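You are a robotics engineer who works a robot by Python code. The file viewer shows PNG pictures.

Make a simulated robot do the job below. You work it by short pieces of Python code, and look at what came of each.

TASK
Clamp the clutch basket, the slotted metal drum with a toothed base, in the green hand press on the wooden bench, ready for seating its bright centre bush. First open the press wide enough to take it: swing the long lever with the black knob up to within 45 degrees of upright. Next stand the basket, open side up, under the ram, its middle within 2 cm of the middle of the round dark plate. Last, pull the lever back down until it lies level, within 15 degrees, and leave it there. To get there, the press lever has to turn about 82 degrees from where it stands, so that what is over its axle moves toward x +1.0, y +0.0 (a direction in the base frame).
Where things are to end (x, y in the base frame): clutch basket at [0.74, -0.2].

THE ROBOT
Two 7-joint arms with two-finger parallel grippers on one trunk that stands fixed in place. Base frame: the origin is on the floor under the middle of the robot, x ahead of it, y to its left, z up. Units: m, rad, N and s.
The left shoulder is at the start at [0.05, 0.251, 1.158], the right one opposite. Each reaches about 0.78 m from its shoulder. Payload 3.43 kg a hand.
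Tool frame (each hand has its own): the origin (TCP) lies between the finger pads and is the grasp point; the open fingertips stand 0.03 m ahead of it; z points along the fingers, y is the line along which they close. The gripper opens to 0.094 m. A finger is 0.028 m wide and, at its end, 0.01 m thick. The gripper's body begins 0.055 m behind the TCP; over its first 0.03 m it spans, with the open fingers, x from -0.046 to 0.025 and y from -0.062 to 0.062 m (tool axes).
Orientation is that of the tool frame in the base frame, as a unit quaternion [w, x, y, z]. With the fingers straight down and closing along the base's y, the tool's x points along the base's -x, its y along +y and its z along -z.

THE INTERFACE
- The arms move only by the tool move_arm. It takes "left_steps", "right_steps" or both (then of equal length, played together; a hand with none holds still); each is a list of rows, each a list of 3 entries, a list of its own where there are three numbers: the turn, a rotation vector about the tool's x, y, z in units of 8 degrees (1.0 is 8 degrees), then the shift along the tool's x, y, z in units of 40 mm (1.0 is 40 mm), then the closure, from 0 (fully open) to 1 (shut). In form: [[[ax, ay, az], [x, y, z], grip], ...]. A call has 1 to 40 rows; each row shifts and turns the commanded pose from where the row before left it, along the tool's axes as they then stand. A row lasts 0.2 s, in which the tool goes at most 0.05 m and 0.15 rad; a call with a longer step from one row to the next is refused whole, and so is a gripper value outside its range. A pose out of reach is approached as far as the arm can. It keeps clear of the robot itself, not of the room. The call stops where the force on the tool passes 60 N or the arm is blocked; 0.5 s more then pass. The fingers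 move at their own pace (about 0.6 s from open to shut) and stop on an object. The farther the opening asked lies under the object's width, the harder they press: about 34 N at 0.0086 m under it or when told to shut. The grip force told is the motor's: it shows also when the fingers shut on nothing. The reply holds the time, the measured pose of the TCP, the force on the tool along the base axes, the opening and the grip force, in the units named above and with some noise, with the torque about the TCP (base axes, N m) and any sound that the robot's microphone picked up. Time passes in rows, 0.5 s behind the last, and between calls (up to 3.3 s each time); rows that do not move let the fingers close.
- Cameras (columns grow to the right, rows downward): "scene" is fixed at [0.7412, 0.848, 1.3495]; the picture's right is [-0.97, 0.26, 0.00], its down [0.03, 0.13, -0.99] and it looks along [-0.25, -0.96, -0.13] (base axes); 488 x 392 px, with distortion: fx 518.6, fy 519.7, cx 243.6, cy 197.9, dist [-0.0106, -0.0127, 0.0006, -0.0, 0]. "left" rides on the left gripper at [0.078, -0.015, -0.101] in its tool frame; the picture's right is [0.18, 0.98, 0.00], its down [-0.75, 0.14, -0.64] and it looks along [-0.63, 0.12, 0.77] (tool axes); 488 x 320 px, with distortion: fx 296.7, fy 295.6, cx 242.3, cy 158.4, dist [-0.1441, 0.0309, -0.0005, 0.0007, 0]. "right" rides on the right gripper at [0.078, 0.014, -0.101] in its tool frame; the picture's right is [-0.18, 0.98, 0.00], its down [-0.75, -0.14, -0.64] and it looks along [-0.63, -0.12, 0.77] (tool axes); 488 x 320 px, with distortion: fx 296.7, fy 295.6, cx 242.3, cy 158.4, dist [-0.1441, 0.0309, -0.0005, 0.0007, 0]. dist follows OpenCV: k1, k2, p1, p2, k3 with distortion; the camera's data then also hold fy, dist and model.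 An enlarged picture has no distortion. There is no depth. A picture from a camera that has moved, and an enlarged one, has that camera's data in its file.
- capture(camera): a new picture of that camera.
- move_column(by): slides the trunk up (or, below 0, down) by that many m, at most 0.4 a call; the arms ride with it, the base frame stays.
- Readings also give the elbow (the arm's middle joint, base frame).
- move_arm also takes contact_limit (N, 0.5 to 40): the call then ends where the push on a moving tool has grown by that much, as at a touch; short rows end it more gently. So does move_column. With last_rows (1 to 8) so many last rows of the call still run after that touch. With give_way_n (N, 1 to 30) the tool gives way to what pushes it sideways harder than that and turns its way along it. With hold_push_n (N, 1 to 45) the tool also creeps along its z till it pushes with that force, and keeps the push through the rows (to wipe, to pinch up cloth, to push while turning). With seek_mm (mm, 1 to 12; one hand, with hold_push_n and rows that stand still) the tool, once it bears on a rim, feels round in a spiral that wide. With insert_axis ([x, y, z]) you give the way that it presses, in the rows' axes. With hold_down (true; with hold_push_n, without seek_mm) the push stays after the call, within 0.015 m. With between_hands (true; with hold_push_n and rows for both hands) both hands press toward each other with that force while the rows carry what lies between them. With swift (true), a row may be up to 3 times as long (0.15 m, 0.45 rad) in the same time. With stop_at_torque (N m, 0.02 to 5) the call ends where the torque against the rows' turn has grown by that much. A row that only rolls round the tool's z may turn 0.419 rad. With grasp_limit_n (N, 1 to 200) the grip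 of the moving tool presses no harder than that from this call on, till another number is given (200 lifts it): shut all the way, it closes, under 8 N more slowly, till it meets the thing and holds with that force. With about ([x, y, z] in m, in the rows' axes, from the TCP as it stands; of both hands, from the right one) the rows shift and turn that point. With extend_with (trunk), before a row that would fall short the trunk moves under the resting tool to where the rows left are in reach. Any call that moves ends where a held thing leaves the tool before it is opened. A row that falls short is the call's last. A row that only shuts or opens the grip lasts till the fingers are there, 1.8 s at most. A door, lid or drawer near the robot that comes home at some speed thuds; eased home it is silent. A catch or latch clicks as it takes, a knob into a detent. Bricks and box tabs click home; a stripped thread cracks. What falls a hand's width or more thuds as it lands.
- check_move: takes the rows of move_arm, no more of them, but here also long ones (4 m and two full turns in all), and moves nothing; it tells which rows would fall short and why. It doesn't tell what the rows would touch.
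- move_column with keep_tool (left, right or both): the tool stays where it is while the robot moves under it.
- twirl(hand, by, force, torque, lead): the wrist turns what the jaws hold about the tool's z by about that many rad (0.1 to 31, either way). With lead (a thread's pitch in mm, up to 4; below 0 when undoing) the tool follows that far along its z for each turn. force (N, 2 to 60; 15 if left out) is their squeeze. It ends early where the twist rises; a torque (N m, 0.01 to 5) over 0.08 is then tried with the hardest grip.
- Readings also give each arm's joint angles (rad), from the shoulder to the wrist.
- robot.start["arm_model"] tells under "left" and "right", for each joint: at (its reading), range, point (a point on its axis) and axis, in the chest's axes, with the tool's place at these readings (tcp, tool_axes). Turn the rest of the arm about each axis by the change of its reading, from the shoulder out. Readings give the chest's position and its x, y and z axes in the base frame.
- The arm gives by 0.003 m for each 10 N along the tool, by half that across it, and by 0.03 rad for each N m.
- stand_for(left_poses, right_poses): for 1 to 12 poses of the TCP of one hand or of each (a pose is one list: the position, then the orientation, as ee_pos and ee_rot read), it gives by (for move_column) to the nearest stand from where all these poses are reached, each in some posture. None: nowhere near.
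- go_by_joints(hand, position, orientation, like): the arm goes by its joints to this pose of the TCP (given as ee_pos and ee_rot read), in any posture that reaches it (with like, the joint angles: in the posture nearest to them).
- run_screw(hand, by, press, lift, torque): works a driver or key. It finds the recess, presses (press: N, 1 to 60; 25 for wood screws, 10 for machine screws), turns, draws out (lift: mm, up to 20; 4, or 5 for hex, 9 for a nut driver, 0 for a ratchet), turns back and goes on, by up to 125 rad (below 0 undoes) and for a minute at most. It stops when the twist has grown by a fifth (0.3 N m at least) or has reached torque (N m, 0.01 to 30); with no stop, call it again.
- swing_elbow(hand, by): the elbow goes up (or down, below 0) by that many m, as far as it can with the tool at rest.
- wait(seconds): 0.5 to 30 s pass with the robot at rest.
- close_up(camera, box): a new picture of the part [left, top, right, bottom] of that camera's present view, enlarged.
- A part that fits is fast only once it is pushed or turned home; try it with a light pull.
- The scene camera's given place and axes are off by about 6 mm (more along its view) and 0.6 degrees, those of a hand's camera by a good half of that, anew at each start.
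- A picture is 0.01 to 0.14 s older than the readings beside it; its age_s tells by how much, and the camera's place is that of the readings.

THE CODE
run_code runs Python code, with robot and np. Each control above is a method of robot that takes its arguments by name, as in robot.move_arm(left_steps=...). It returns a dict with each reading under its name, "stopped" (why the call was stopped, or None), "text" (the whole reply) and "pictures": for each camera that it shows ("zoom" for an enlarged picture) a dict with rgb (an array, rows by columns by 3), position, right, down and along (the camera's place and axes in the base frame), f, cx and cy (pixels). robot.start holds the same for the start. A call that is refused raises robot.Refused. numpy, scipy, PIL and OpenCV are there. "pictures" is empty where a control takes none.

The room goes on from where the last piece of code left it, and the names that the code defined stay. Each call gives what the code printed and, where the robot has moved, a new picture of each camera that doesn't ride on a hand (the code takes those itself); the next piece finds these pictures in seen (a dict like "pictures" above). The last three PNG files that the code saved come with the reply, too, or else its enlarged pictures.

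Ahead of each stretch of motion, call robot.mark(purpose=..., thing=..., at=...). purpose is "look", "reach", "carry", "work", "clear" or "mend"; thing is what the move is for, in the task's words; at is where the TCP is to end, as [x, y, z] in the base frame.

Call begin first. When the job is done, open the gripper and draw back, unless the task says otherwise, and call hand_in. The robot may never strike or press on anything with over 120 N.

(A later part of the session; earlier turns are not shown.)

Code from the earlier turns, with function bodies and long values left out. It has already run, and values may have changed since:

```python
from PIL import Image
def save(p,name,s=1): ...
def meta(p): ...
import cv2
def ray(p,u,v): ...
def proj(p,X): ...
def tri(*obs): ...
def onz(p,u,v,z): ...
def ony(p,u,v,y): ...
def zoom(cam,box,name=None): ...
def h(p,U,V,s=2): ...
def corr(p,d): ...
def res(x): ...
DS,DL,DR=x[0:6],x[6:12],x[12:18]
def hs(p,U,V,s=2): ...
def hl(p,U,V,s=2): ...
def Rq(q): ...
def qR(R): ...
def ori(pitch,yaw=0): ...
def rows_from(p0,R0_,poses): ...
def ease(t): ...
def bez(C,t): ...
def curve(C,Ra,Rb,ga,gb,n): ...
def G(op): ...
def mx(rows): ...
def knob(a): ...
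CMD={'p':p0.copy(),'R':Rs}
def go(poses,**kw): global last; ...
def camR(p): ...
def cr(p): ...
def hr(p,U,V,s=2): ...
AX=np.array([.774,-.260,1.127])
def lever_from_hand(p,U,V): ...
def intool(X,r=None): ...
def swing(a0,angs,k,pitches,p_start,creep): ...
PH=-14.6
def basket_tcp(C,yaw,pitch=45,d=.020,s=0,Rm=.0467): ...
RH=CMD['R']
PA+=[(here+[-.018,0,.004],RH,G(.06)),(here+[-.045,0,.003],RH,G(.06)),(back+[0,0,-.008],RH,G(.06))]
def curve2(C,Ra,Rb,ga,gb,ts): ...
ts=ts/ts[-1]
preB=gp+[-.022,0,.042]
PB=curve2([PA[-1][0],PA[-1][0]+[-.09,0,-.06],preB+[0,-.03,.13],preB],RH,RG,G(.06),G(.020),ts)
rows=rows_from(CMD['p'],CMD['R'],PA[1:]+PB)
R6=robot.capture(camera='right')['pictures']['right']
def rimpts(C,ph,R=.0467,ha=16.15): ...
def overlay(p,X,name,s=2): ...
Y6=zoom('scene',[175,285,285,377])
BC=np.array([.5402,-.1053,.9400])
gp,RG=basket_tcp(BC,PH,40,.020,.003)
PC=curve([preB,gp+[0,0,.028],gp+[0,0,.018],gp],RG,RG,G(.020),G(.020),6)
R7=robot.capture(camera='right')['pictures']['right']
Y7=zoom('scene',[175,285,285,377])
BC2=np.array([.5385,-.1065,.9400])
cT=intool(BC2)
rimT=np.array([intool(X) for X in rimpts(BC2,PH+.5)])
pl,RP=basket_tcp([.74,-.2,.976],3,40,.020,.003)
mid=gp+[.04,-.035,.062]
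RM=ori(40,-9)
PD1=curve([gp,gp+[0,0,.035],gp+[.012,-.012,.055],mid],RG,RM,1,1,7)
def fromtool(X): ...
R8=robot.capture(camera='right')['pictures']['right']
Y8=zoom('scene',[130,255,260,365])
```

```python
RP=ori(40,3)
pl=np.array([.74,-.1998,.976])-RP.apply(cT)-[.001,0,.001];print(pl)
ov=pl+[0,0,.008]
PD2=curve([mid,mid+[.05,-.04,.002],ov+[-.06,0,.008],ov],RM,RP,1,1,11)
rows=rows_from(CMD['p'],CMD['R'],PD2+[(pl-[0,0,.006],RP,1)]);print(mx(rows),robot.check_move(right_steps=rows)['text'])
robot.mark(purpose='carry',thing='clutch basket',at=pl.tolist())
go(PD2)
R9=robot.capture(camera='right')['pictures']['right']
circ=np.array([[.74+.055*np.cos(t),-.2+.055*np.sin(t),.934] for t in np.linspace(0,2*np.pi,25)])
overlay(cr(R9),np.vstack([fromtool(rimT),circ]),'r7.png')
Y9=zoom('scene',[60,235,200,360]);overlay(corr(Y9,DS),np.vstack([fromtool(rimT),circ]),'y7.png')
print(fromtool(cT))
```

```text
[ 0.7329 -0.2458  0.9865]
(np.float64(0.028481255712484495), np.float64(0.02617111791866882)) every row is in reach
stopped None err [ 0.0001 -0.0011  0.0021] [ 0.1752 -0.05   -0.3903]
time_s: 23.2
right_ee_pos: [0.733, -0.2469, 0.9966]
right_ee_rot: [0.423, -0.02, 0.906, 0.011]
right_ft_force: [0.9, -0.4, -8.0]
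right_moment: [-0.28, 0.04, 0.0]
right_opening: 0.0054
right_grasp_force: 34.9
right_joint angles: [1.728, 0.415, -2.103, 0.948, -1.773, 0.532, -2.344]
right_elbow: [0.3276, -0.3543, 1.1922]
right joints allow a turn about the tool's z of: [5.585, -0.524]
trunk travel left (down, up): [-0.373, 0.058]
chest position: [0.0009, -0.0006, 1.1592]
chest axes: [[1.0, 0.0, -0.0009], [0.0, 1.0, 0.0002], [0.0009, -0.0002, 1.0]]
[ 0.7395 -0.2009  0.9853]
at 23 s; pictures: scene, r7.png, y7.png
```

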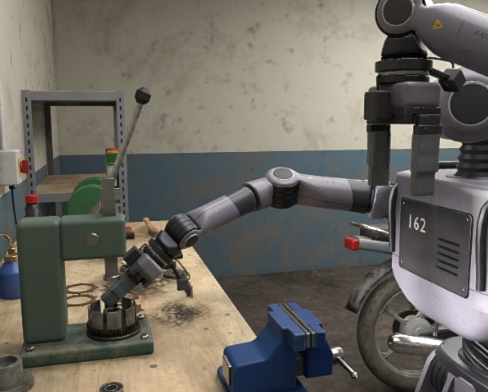

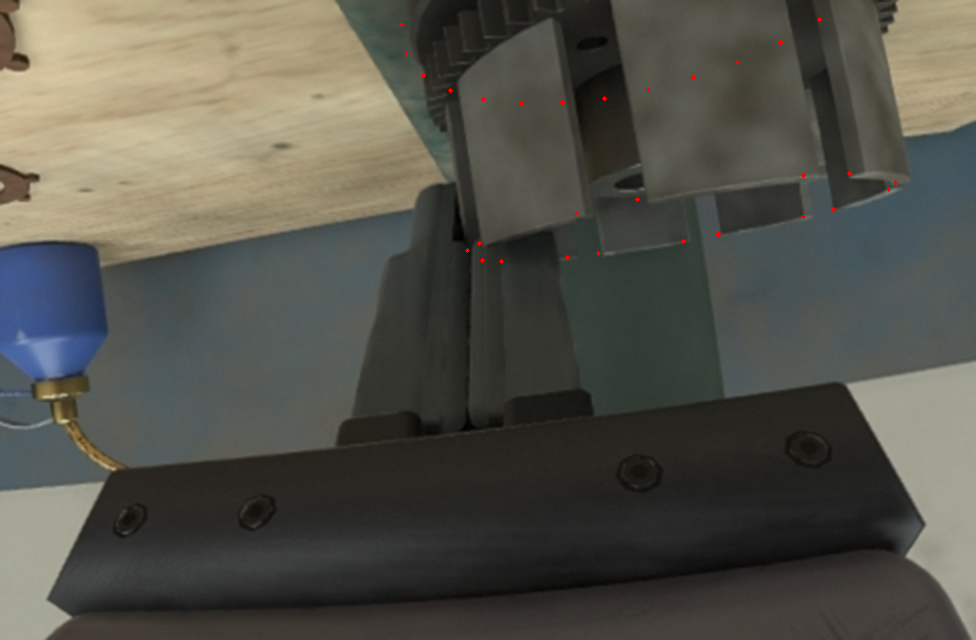

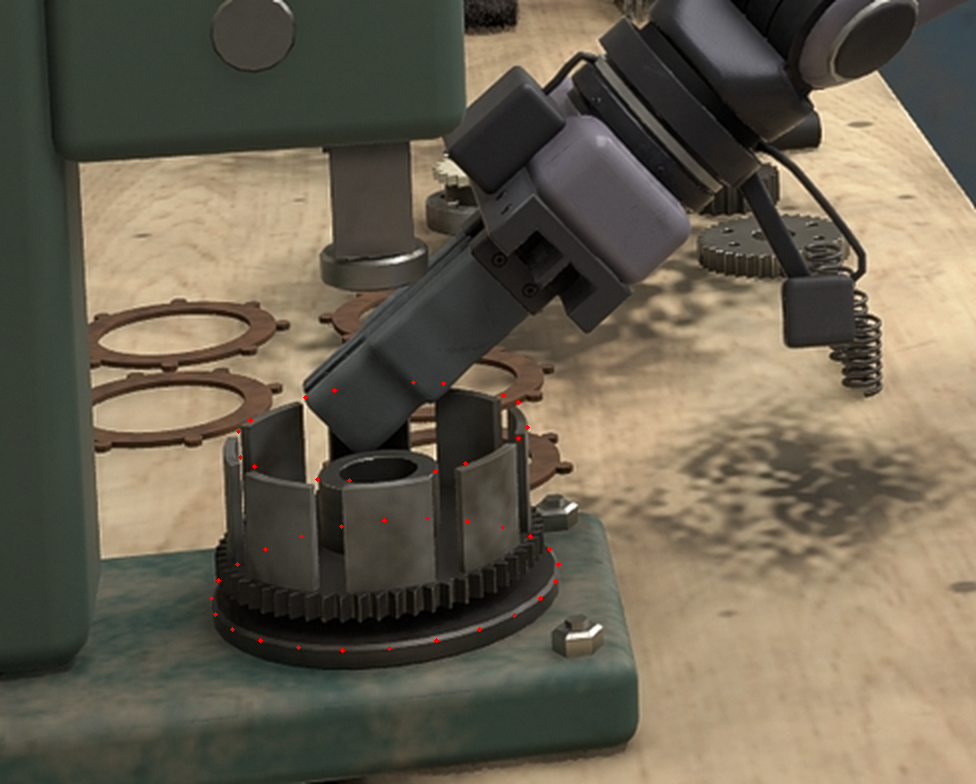

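```python
pl2=pl+[-.001,.001,0]
go([(pl2+[0,0,.005],RP,1),(pl2+[0,0,.002],RP,1),(pl2+[0,0,.0005],RP,1),(pl2+[0,0,-.001],RP,1),(pl2+[0,0,-.002],RP,1)],contact_limit=6)
Y9=zoom('scene',[60,265,180,360]);save(Y9,'y7.png',2)
print(fromtool(cT))
```

```text
stopped stopped in row 5 (right hand): the force on the tool changed by as much as was asked; the commanded pose now lies on the row's line, as far along as the tool got err [ 0.0005 -0.0019  0.0056] [ 0.3344 -0.0458 -0.1897]
time_s: 25.0
right_ee_pos: [0.7324, -0.2467, 0.9901]
right_ee_rot: [0.423, -0.021, 0.906, 0.013]
right_ft_force: [-1.2, -0.1, -4.3]
right_moment: [-0.3, 0.05, 0.0]
right_opening: 0.0054
right_grasp_force: 34.0
right_joint angles: [1.719, 0.414, -2.11, 0.955, -1.794, 0.522, -2.318]
right_elbow: [0.3266, -0.3548, 1.1892]
right joints allow a turn about the tool's z of: [5.934, -0.698]
trunk travel left (down, up): [-0.373, 0.058]
chest position: [0.0005, -0.0005, 1.1592]
chest axes: [[1.0, 0.0, -0.0005], [0.0, 1.0, 0.0001], [0.0005, -0.0001, 1.0]]
stopped in row 5 (right hand): the force on the tool changed by as much as was asked; the commanded pose now lies on the row's line, as far along as the tool got
[ 0.7387 -0.2007  0.9789]
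at 25 s; pictures: scene, y7.png
```

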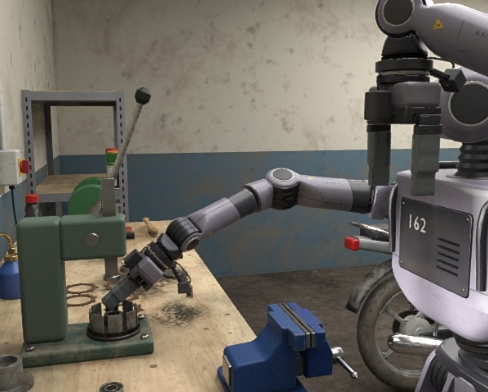

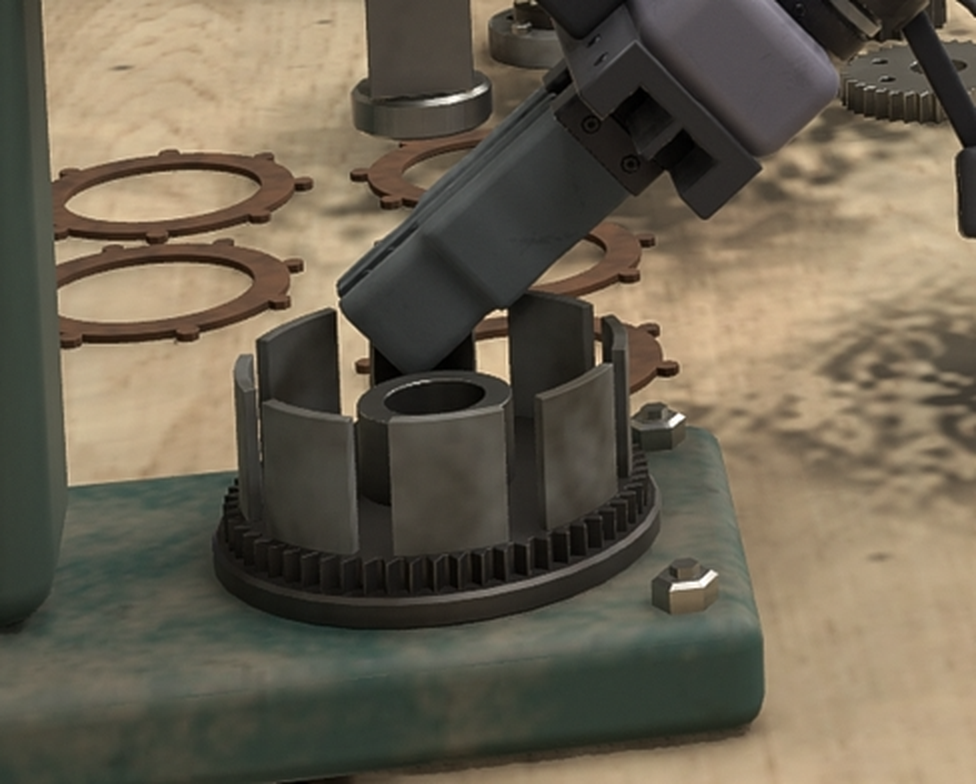

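```python
here=CMD['p'].copy();RH=CMD['R']
g=G(.021)
PE=[(here+[0,0,-.0012],RH,1),(here+[0,0,-.0012],RH,g)]
go_back=[(here+RH.apply([-nx,0,-s]),RH,g) for s,nx in[(.005,.002),(.018,.004),(.04,.005),(.068,.005),(.098,.007)]]
RK=ori(31);kg=knob(68.3)-RK.apply([.004,0,.008])+[0,.0007,-.0007]
e=go_back[-1][0]
ts=np.cumsum([.8]+[1]*11+[.9,.7,.5,.3]);ts=ts/ts[-1]
PF=[(P,Q,g+(G(.062)-g)*min(1,t*1.6)) for (P,Q,_),t in zip(curve2([e,e+[-.10,-.005,.12],kg+[-.15,0,0],kg],RH,RK,0,0,ts),ts)]
rows=rows_from(here,RH,PE+go_back+PF);print(mx(rows),robot.check_move(right_steps=rows)['text'])
for P,Q,gg in go_back+PF:print(P,round(gg,2))
robot.mark(purpose='clear',thing='clutch basket',at=e.tolist())
go(PE+go_back)
Y9=zoom('scene',[60,265,180,360]);save(Y9,'y7.png',2)
R10=robot.capture(camera='right')['pictures']['right'];save(R10,'r7.png',2)
```

```text
(np.float64(0.011530901653856005), np.float64(0.035612225746555266)) every row is in reach
[ 0.7299 -0.2469  0.9948] 0.78
[ 0.7212 -0.2473  1.0047] 0.78
[ 0.705  -0.2482  1.0196] 0.78
[ 0.6835 -0.2494  1.0376] 0.78
[ 0.6619 -0.2506  1.0584] 0.78
[ 0.6454 -0.2514  1.0797] 0.74
[ 0.6264 -0.2524  1.1087] 0.69
[ 0.6094 -0.2534  1.1398] 0.64
[ 0.5947 -0.2543  1.1722] 0.59
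[ 0.5826 -0.2551  1.2053] 0.54
[ 0.5735 -0.2559  1.2382] 0.49
[ 0.5677 -0.2566  1.2702] 0.44
[ 0.5656 -0.2572  1.3007] 0.39
[ 0.5673 -0.2578  1.3289] 0.34
[ 0.5734 -0.2583  1.3541] 0.34
[ 0.584  -0.2587  1.3755] 0.34
[ 0.5996 -0.259   1.3925] 0.34
[ 0.6181 -0.2592  1.4034] 0.34
[ 0.6356 -0.2593  1.4086] 0.34
[ 0.6498 -0.2593  1.4104] 0.34
[ 0.659  -0.2593  1.4107] 0.34
stopped None err [0.0006 0.0025 0.0001] [-0.0515 -0.1532 -0.1514]
time_s: 27.8
right_ee_pos: [0.6625, -0.2481, 1.0585]
right_ee_rot: [0.424, -0.02, 0.905, 0.012]
right_ft_force: [0.3, -0.2, -0.8]
right_moment: [0.01, 0.0, -0.01]
right_opening: 0.0212
right_grasp_force: 0.0
right_joint angles: [1.969, 0.632, -2.133, 1.431, -1.958, 0.693, -2.084]
right_elbow: [0.2845, -0.4129, 1.2485]
right joints allow a turn about the tool's z of: [5.934, -1.047]
trunk travel left (down, up): [-0.373, 0.058]
chest position: [0.0007, 0.0001, 1.1584]
chest axes: [[1.0, 0.0, -0.0001], [0.0, 1.0, 0.0], [0.0001, 0.0, 1.0]]
at 28 s; pictures: scene, y7.png, r7.png
```

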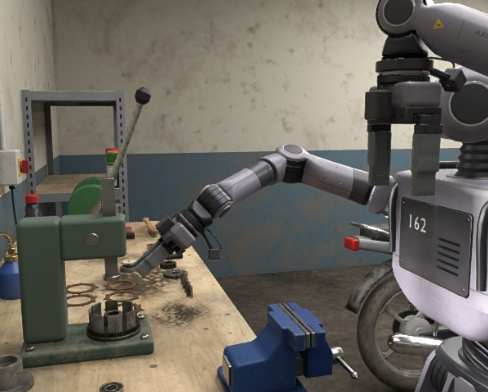

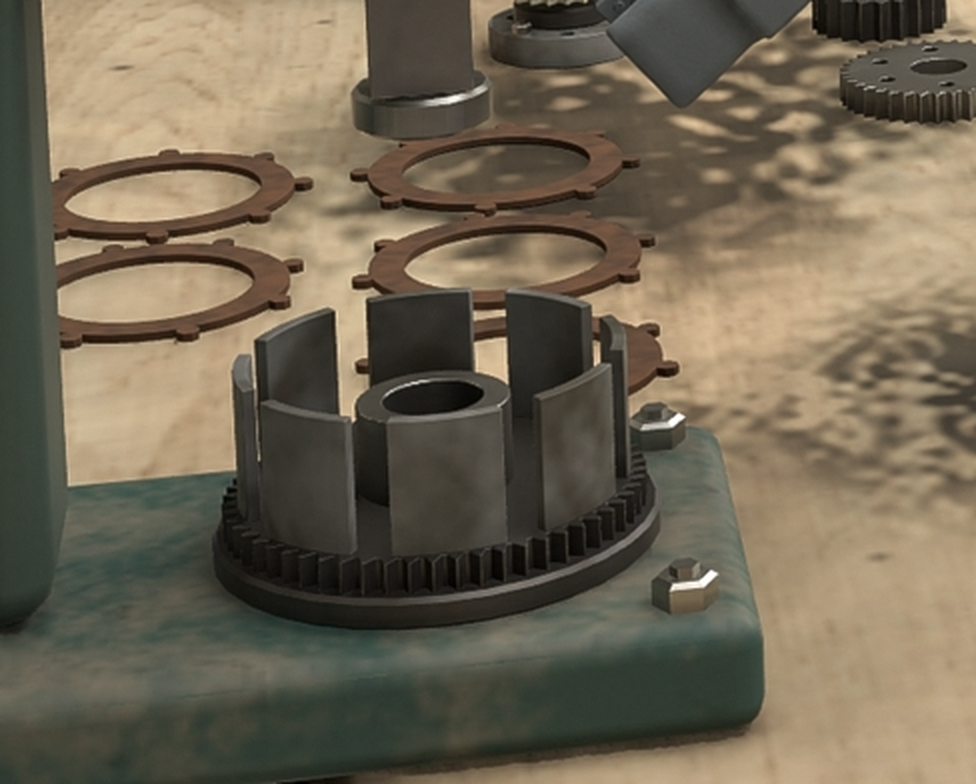

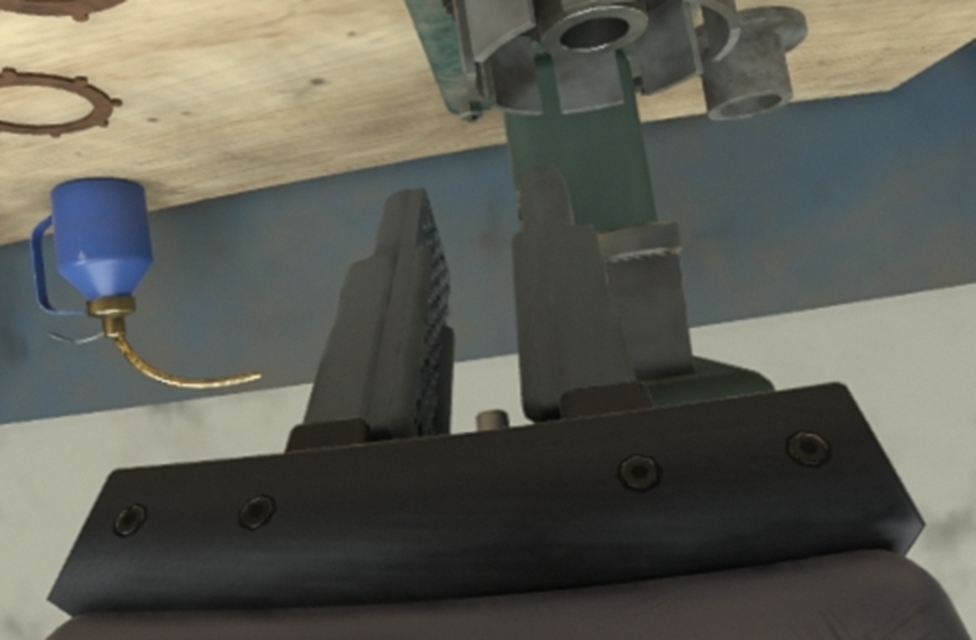

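```python
bush,er=tri(hr(R10,594,33),hs(Y9,433,397));print('bush',bush,er)
S=seen['scene'];kn=ony(*hs(S,143,95,1),-.26);print(kn,knob(68.3))
assert np.linalg.norm(bush[:2]-[.74,-.2])<.008 and np.linalg.norm(kn-knob(68.3))<.005
robot.mark(purpose='reach',thing='black knob of the press lever',at=kg.tolist())
go(PF+[(kg,RK,1)],grasp_limit_n=28)
R11=robot.capture(camera='right')['pictures']['right'];save(R11,'r7.png',2)
Y=zoom('scene',[90,30,240,150]);save(Y,'y7.png',2)
print(intool(knob(68.3)))
```

```text
bush [ 0.74   -0.1984  0.9656] [0.0001, 0.0001]
[ 0.6642 -0.26    1.4058] [ 0.6638 -0.26    1.4039]
stopped None err [ 0.0011 -0.0007 -0.0031] [0.     0.0786 0.    ]
time_s: 32.9
right_ee_pos: [0.6601, -0.26, 1.4076]
right_ee_rot: [0.492, 0.0, 0.871, 0.0]
right_ft_force: [-0.1, -4.0, 1.2]
right_moment: [0.02, -0.03, 0.05]
right_opening: 0.0321
right_grasp_force: 27.7
right_joint angles: [2.313, 0.328, -1.826, 0.658, -1.463, 1.145, -2.801]
right_elbow: [0.2651, -0.3282, 1.3479]
right joints allow a turn about the tool's z of: [5.76, -0.175]
trunk travel left (down, up): [-0.373, 0.058]
chest position: [-0.0003, -0.0004, 1.1582]
chest axes: [[1.0, 0.0, 0.0], [0.0, 1.0, 0.0008], [0.0, -0.0008, 1.0]]
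[0.0013 0.     0.0051]
at 33 s; pictures: scene, r7.png, y7.png
```

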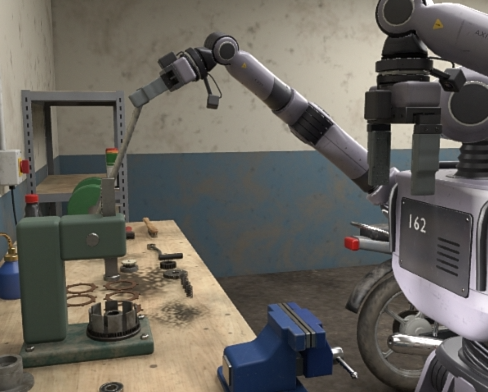

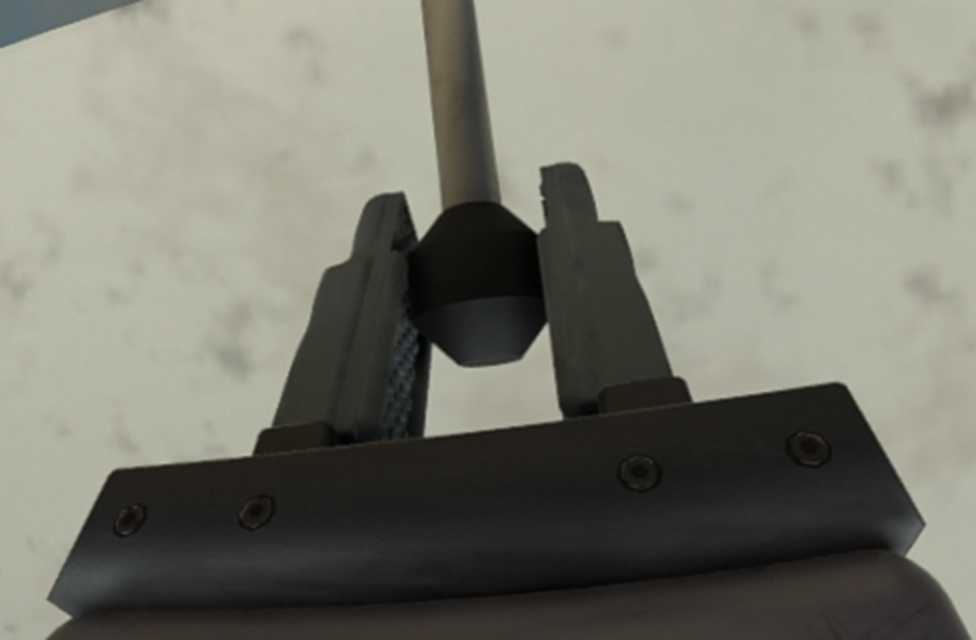

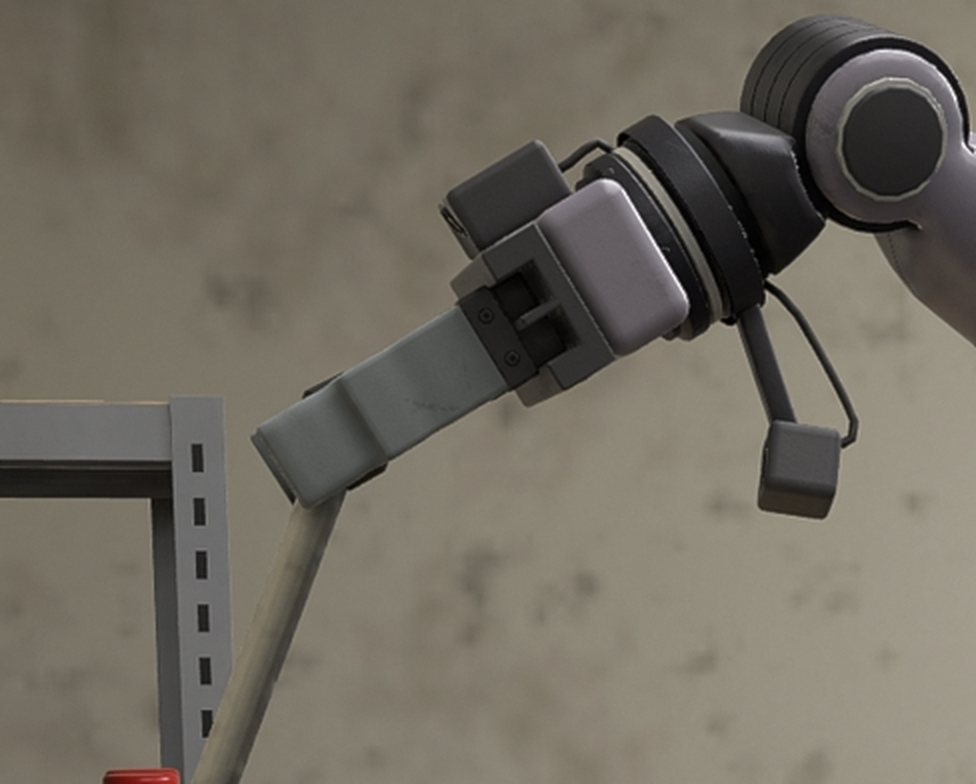

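```python
angs=[67,64.5,61,56.5,51.5,46.5,41.5,36.5,31.5,26.5,21.5,16.5,12,8,4.5,2,0,-1]
pit=[31-13*(68.3-a)/69.3 for a in angs]
ps,k=swing(68.3,angs,[.002,0,.0055],pit,31,.005);print(k)
rows=rows_from(CMD['p'],CMD['R'],ps);c=robot.check_move(right_steps=rows)['text'];print(mx(rows),c)
assert 'every row' in c
robot.mark(purpose='work',thing='press lever, pulled down to level',at=ps[-1][0].tolist())
go(ps)
R12=robot.capture(camera='right')['pictures']['right'];save(R12,'r7.png',2)
Y=zoom('scene',[60,170,300,365]);overlay(corr(Y,DS),[AX+(knob(0)-AX)*t for t in(.3,.5,.7,.9,1)],'y7.png')
```

```text
[-0.0027  0.      0.0061]
(np.float64(0.016370332089413103), np.float64(0.026457170843798863)) every row is in reach
stopped None err [ 0.0019 -0.0009 -0.0015] [ 0.1601 -0.1811 -0.0254]
time_s: 36.8
right_ee_pos: [0.4713, -0.2609, 1.1196]
right_ee_rot: [0.589, 0.001, 0.808, 0.001]
right_ft_force: [1.2, -4.6, -0.5]
right_moment: [0.22, -0.09, 0.11]
right_opening: 0.0321
right_grasp_force: 27.1
right_joint angles: [2.155, 1.159, -2.115, 2.431, -2.723, 1.166, -1.517]
right_elbow: [0.1689, -0.5161, 1.2236]
right joints allow a turn about the tool's z of: [4.887, -1.745]
trunk travel left (down, up): [-0.373, 0.058]
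chest position: [-0.0002, -0.0004, 1.1584]
chest axes: [[1.0, 0.0, -0.0002], [0.0, 1.0, 0.0007], [0.0002, -0.0007, 1.0]]
at 37 s; pictures: scene, r7.png, y7.png
```

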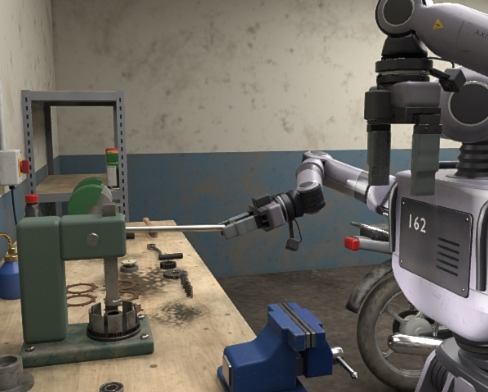

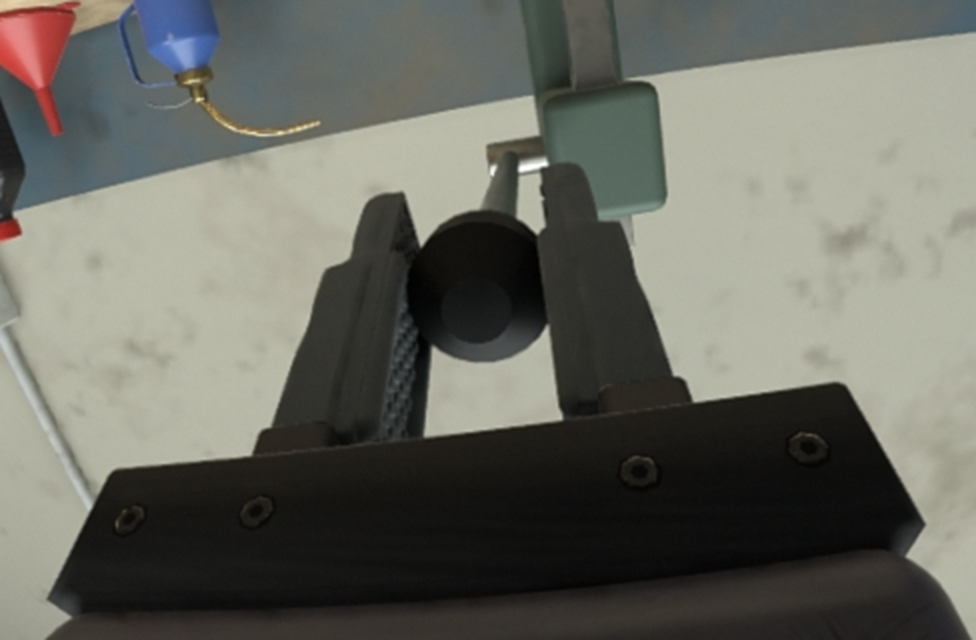

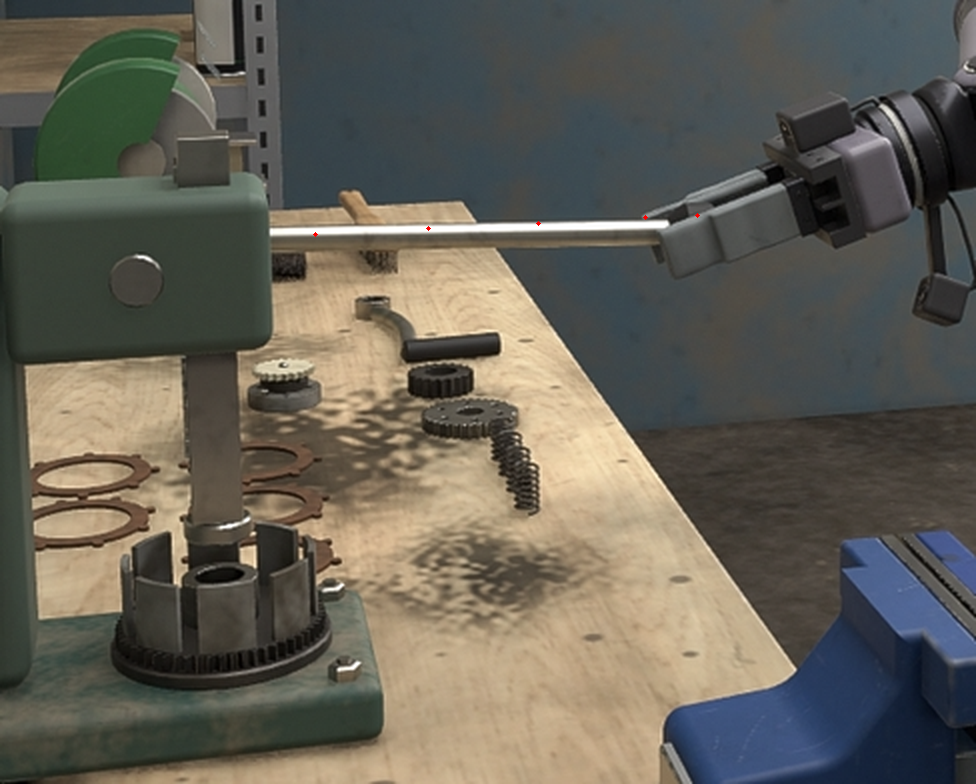

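```python
here=CMD['p'].copy();RH=CMD['R']
end=np.array([.41,-.26,1.23])
PG=[(here,RH,0.15),(here,RH,0)]+curve([here,here+[-.01,0,.05],end],RH,ori(48),0,0,8)
rows=rows_from(here,RH,PG);c=robot.check_move(right_steps=rows)['text'];print(mx(rows),c)
assert 'every row' in c
PG=PG[1:]
robot.mark(purpose='clear',thing='press lever',at=end.tolist())
go(PG)
Y=zoom('scene',[60,170,300,365]);overlay(corr(Y,DS),[knob(a) for a in(0,-5,-10,-15)],'y7.png')
Yb=zoom('scene',[60,265,180,360]);save(Yb,'y8.png',2)
```

```text
(np.float64(0.09612946270750024), np.float64(0.02368989299047337)) every row is in reach
stopped None err [-0.0002  0.0036 -0.0011] [-0.0573  0.1636  0.469 ]
time_s: 40.5
right_ee_pos: [0.4098, -0.2564, 1.2289]
right_ee_rot: [0.357, -0.004, 0.934, 0.001]
right_ft_force: [0.5, -0.2, 0.0]
right_moment: [-0.03, 0.0, 0.03]
right_opening: 0.0936
right_grasp_force: 0.0
right_joint angles: [2.569, 1.047, -1.873, 2.143, -1.494, 1.436, -2.077]
right_elbow: [0.1448, -0.4978, 1.2913]
right joints allow a turn about the tool's z of: [5.061, -0.873]
trunk travel left (down, up): [-0.373, 0.058]
chest position: [0.0005, 0.0009, 1.1582]
chest axes: [[1.0, 0.0, -0.0001], [0.0, 1.0, -0.0002], [0.0001, 0.0002, 1.0]]
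at 40 s; pictures: scene, y7.png, y8.png
```

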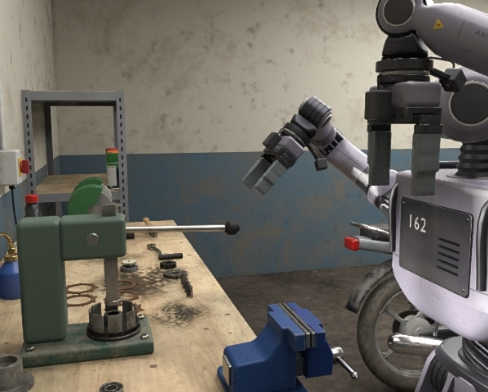

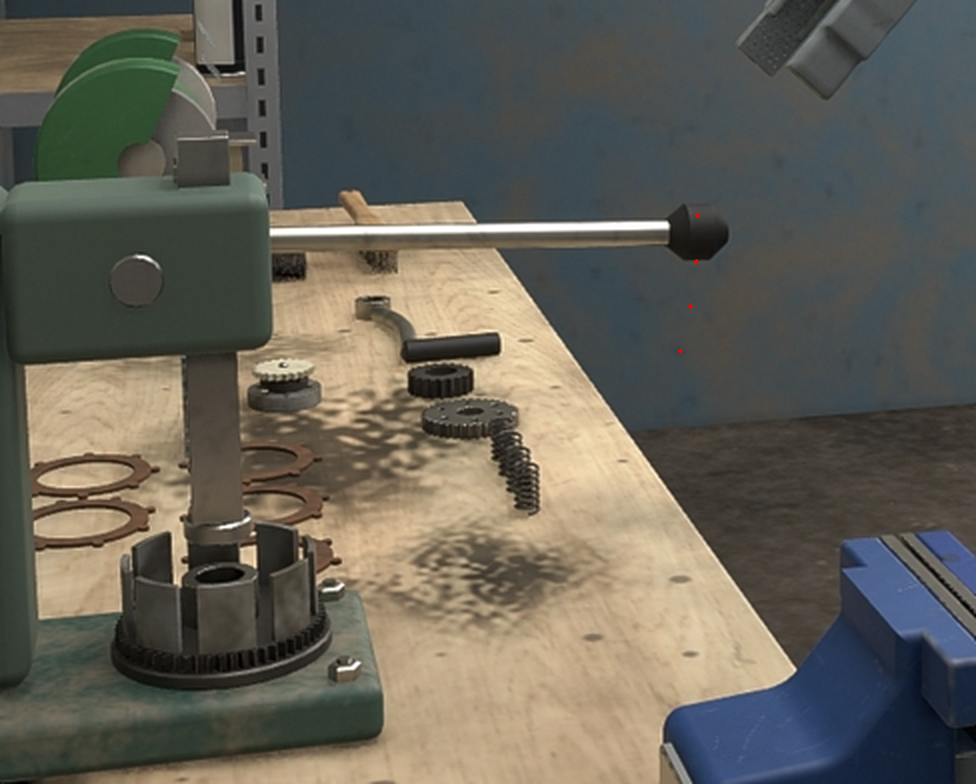

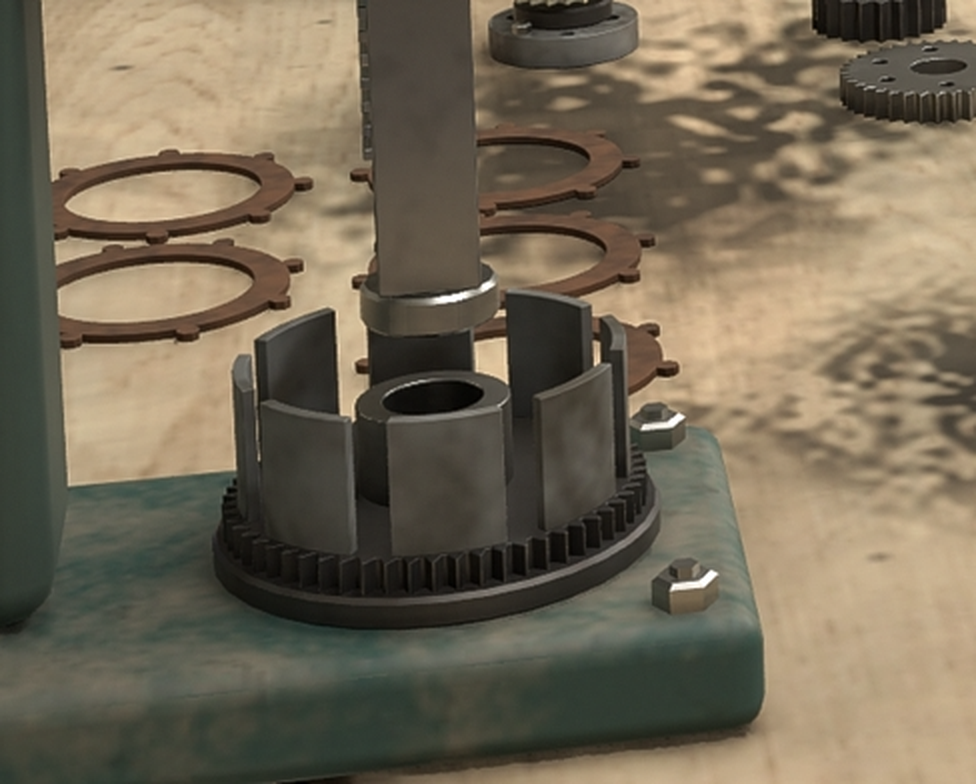

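Request:
hand_in()

```text
Handed in.
```

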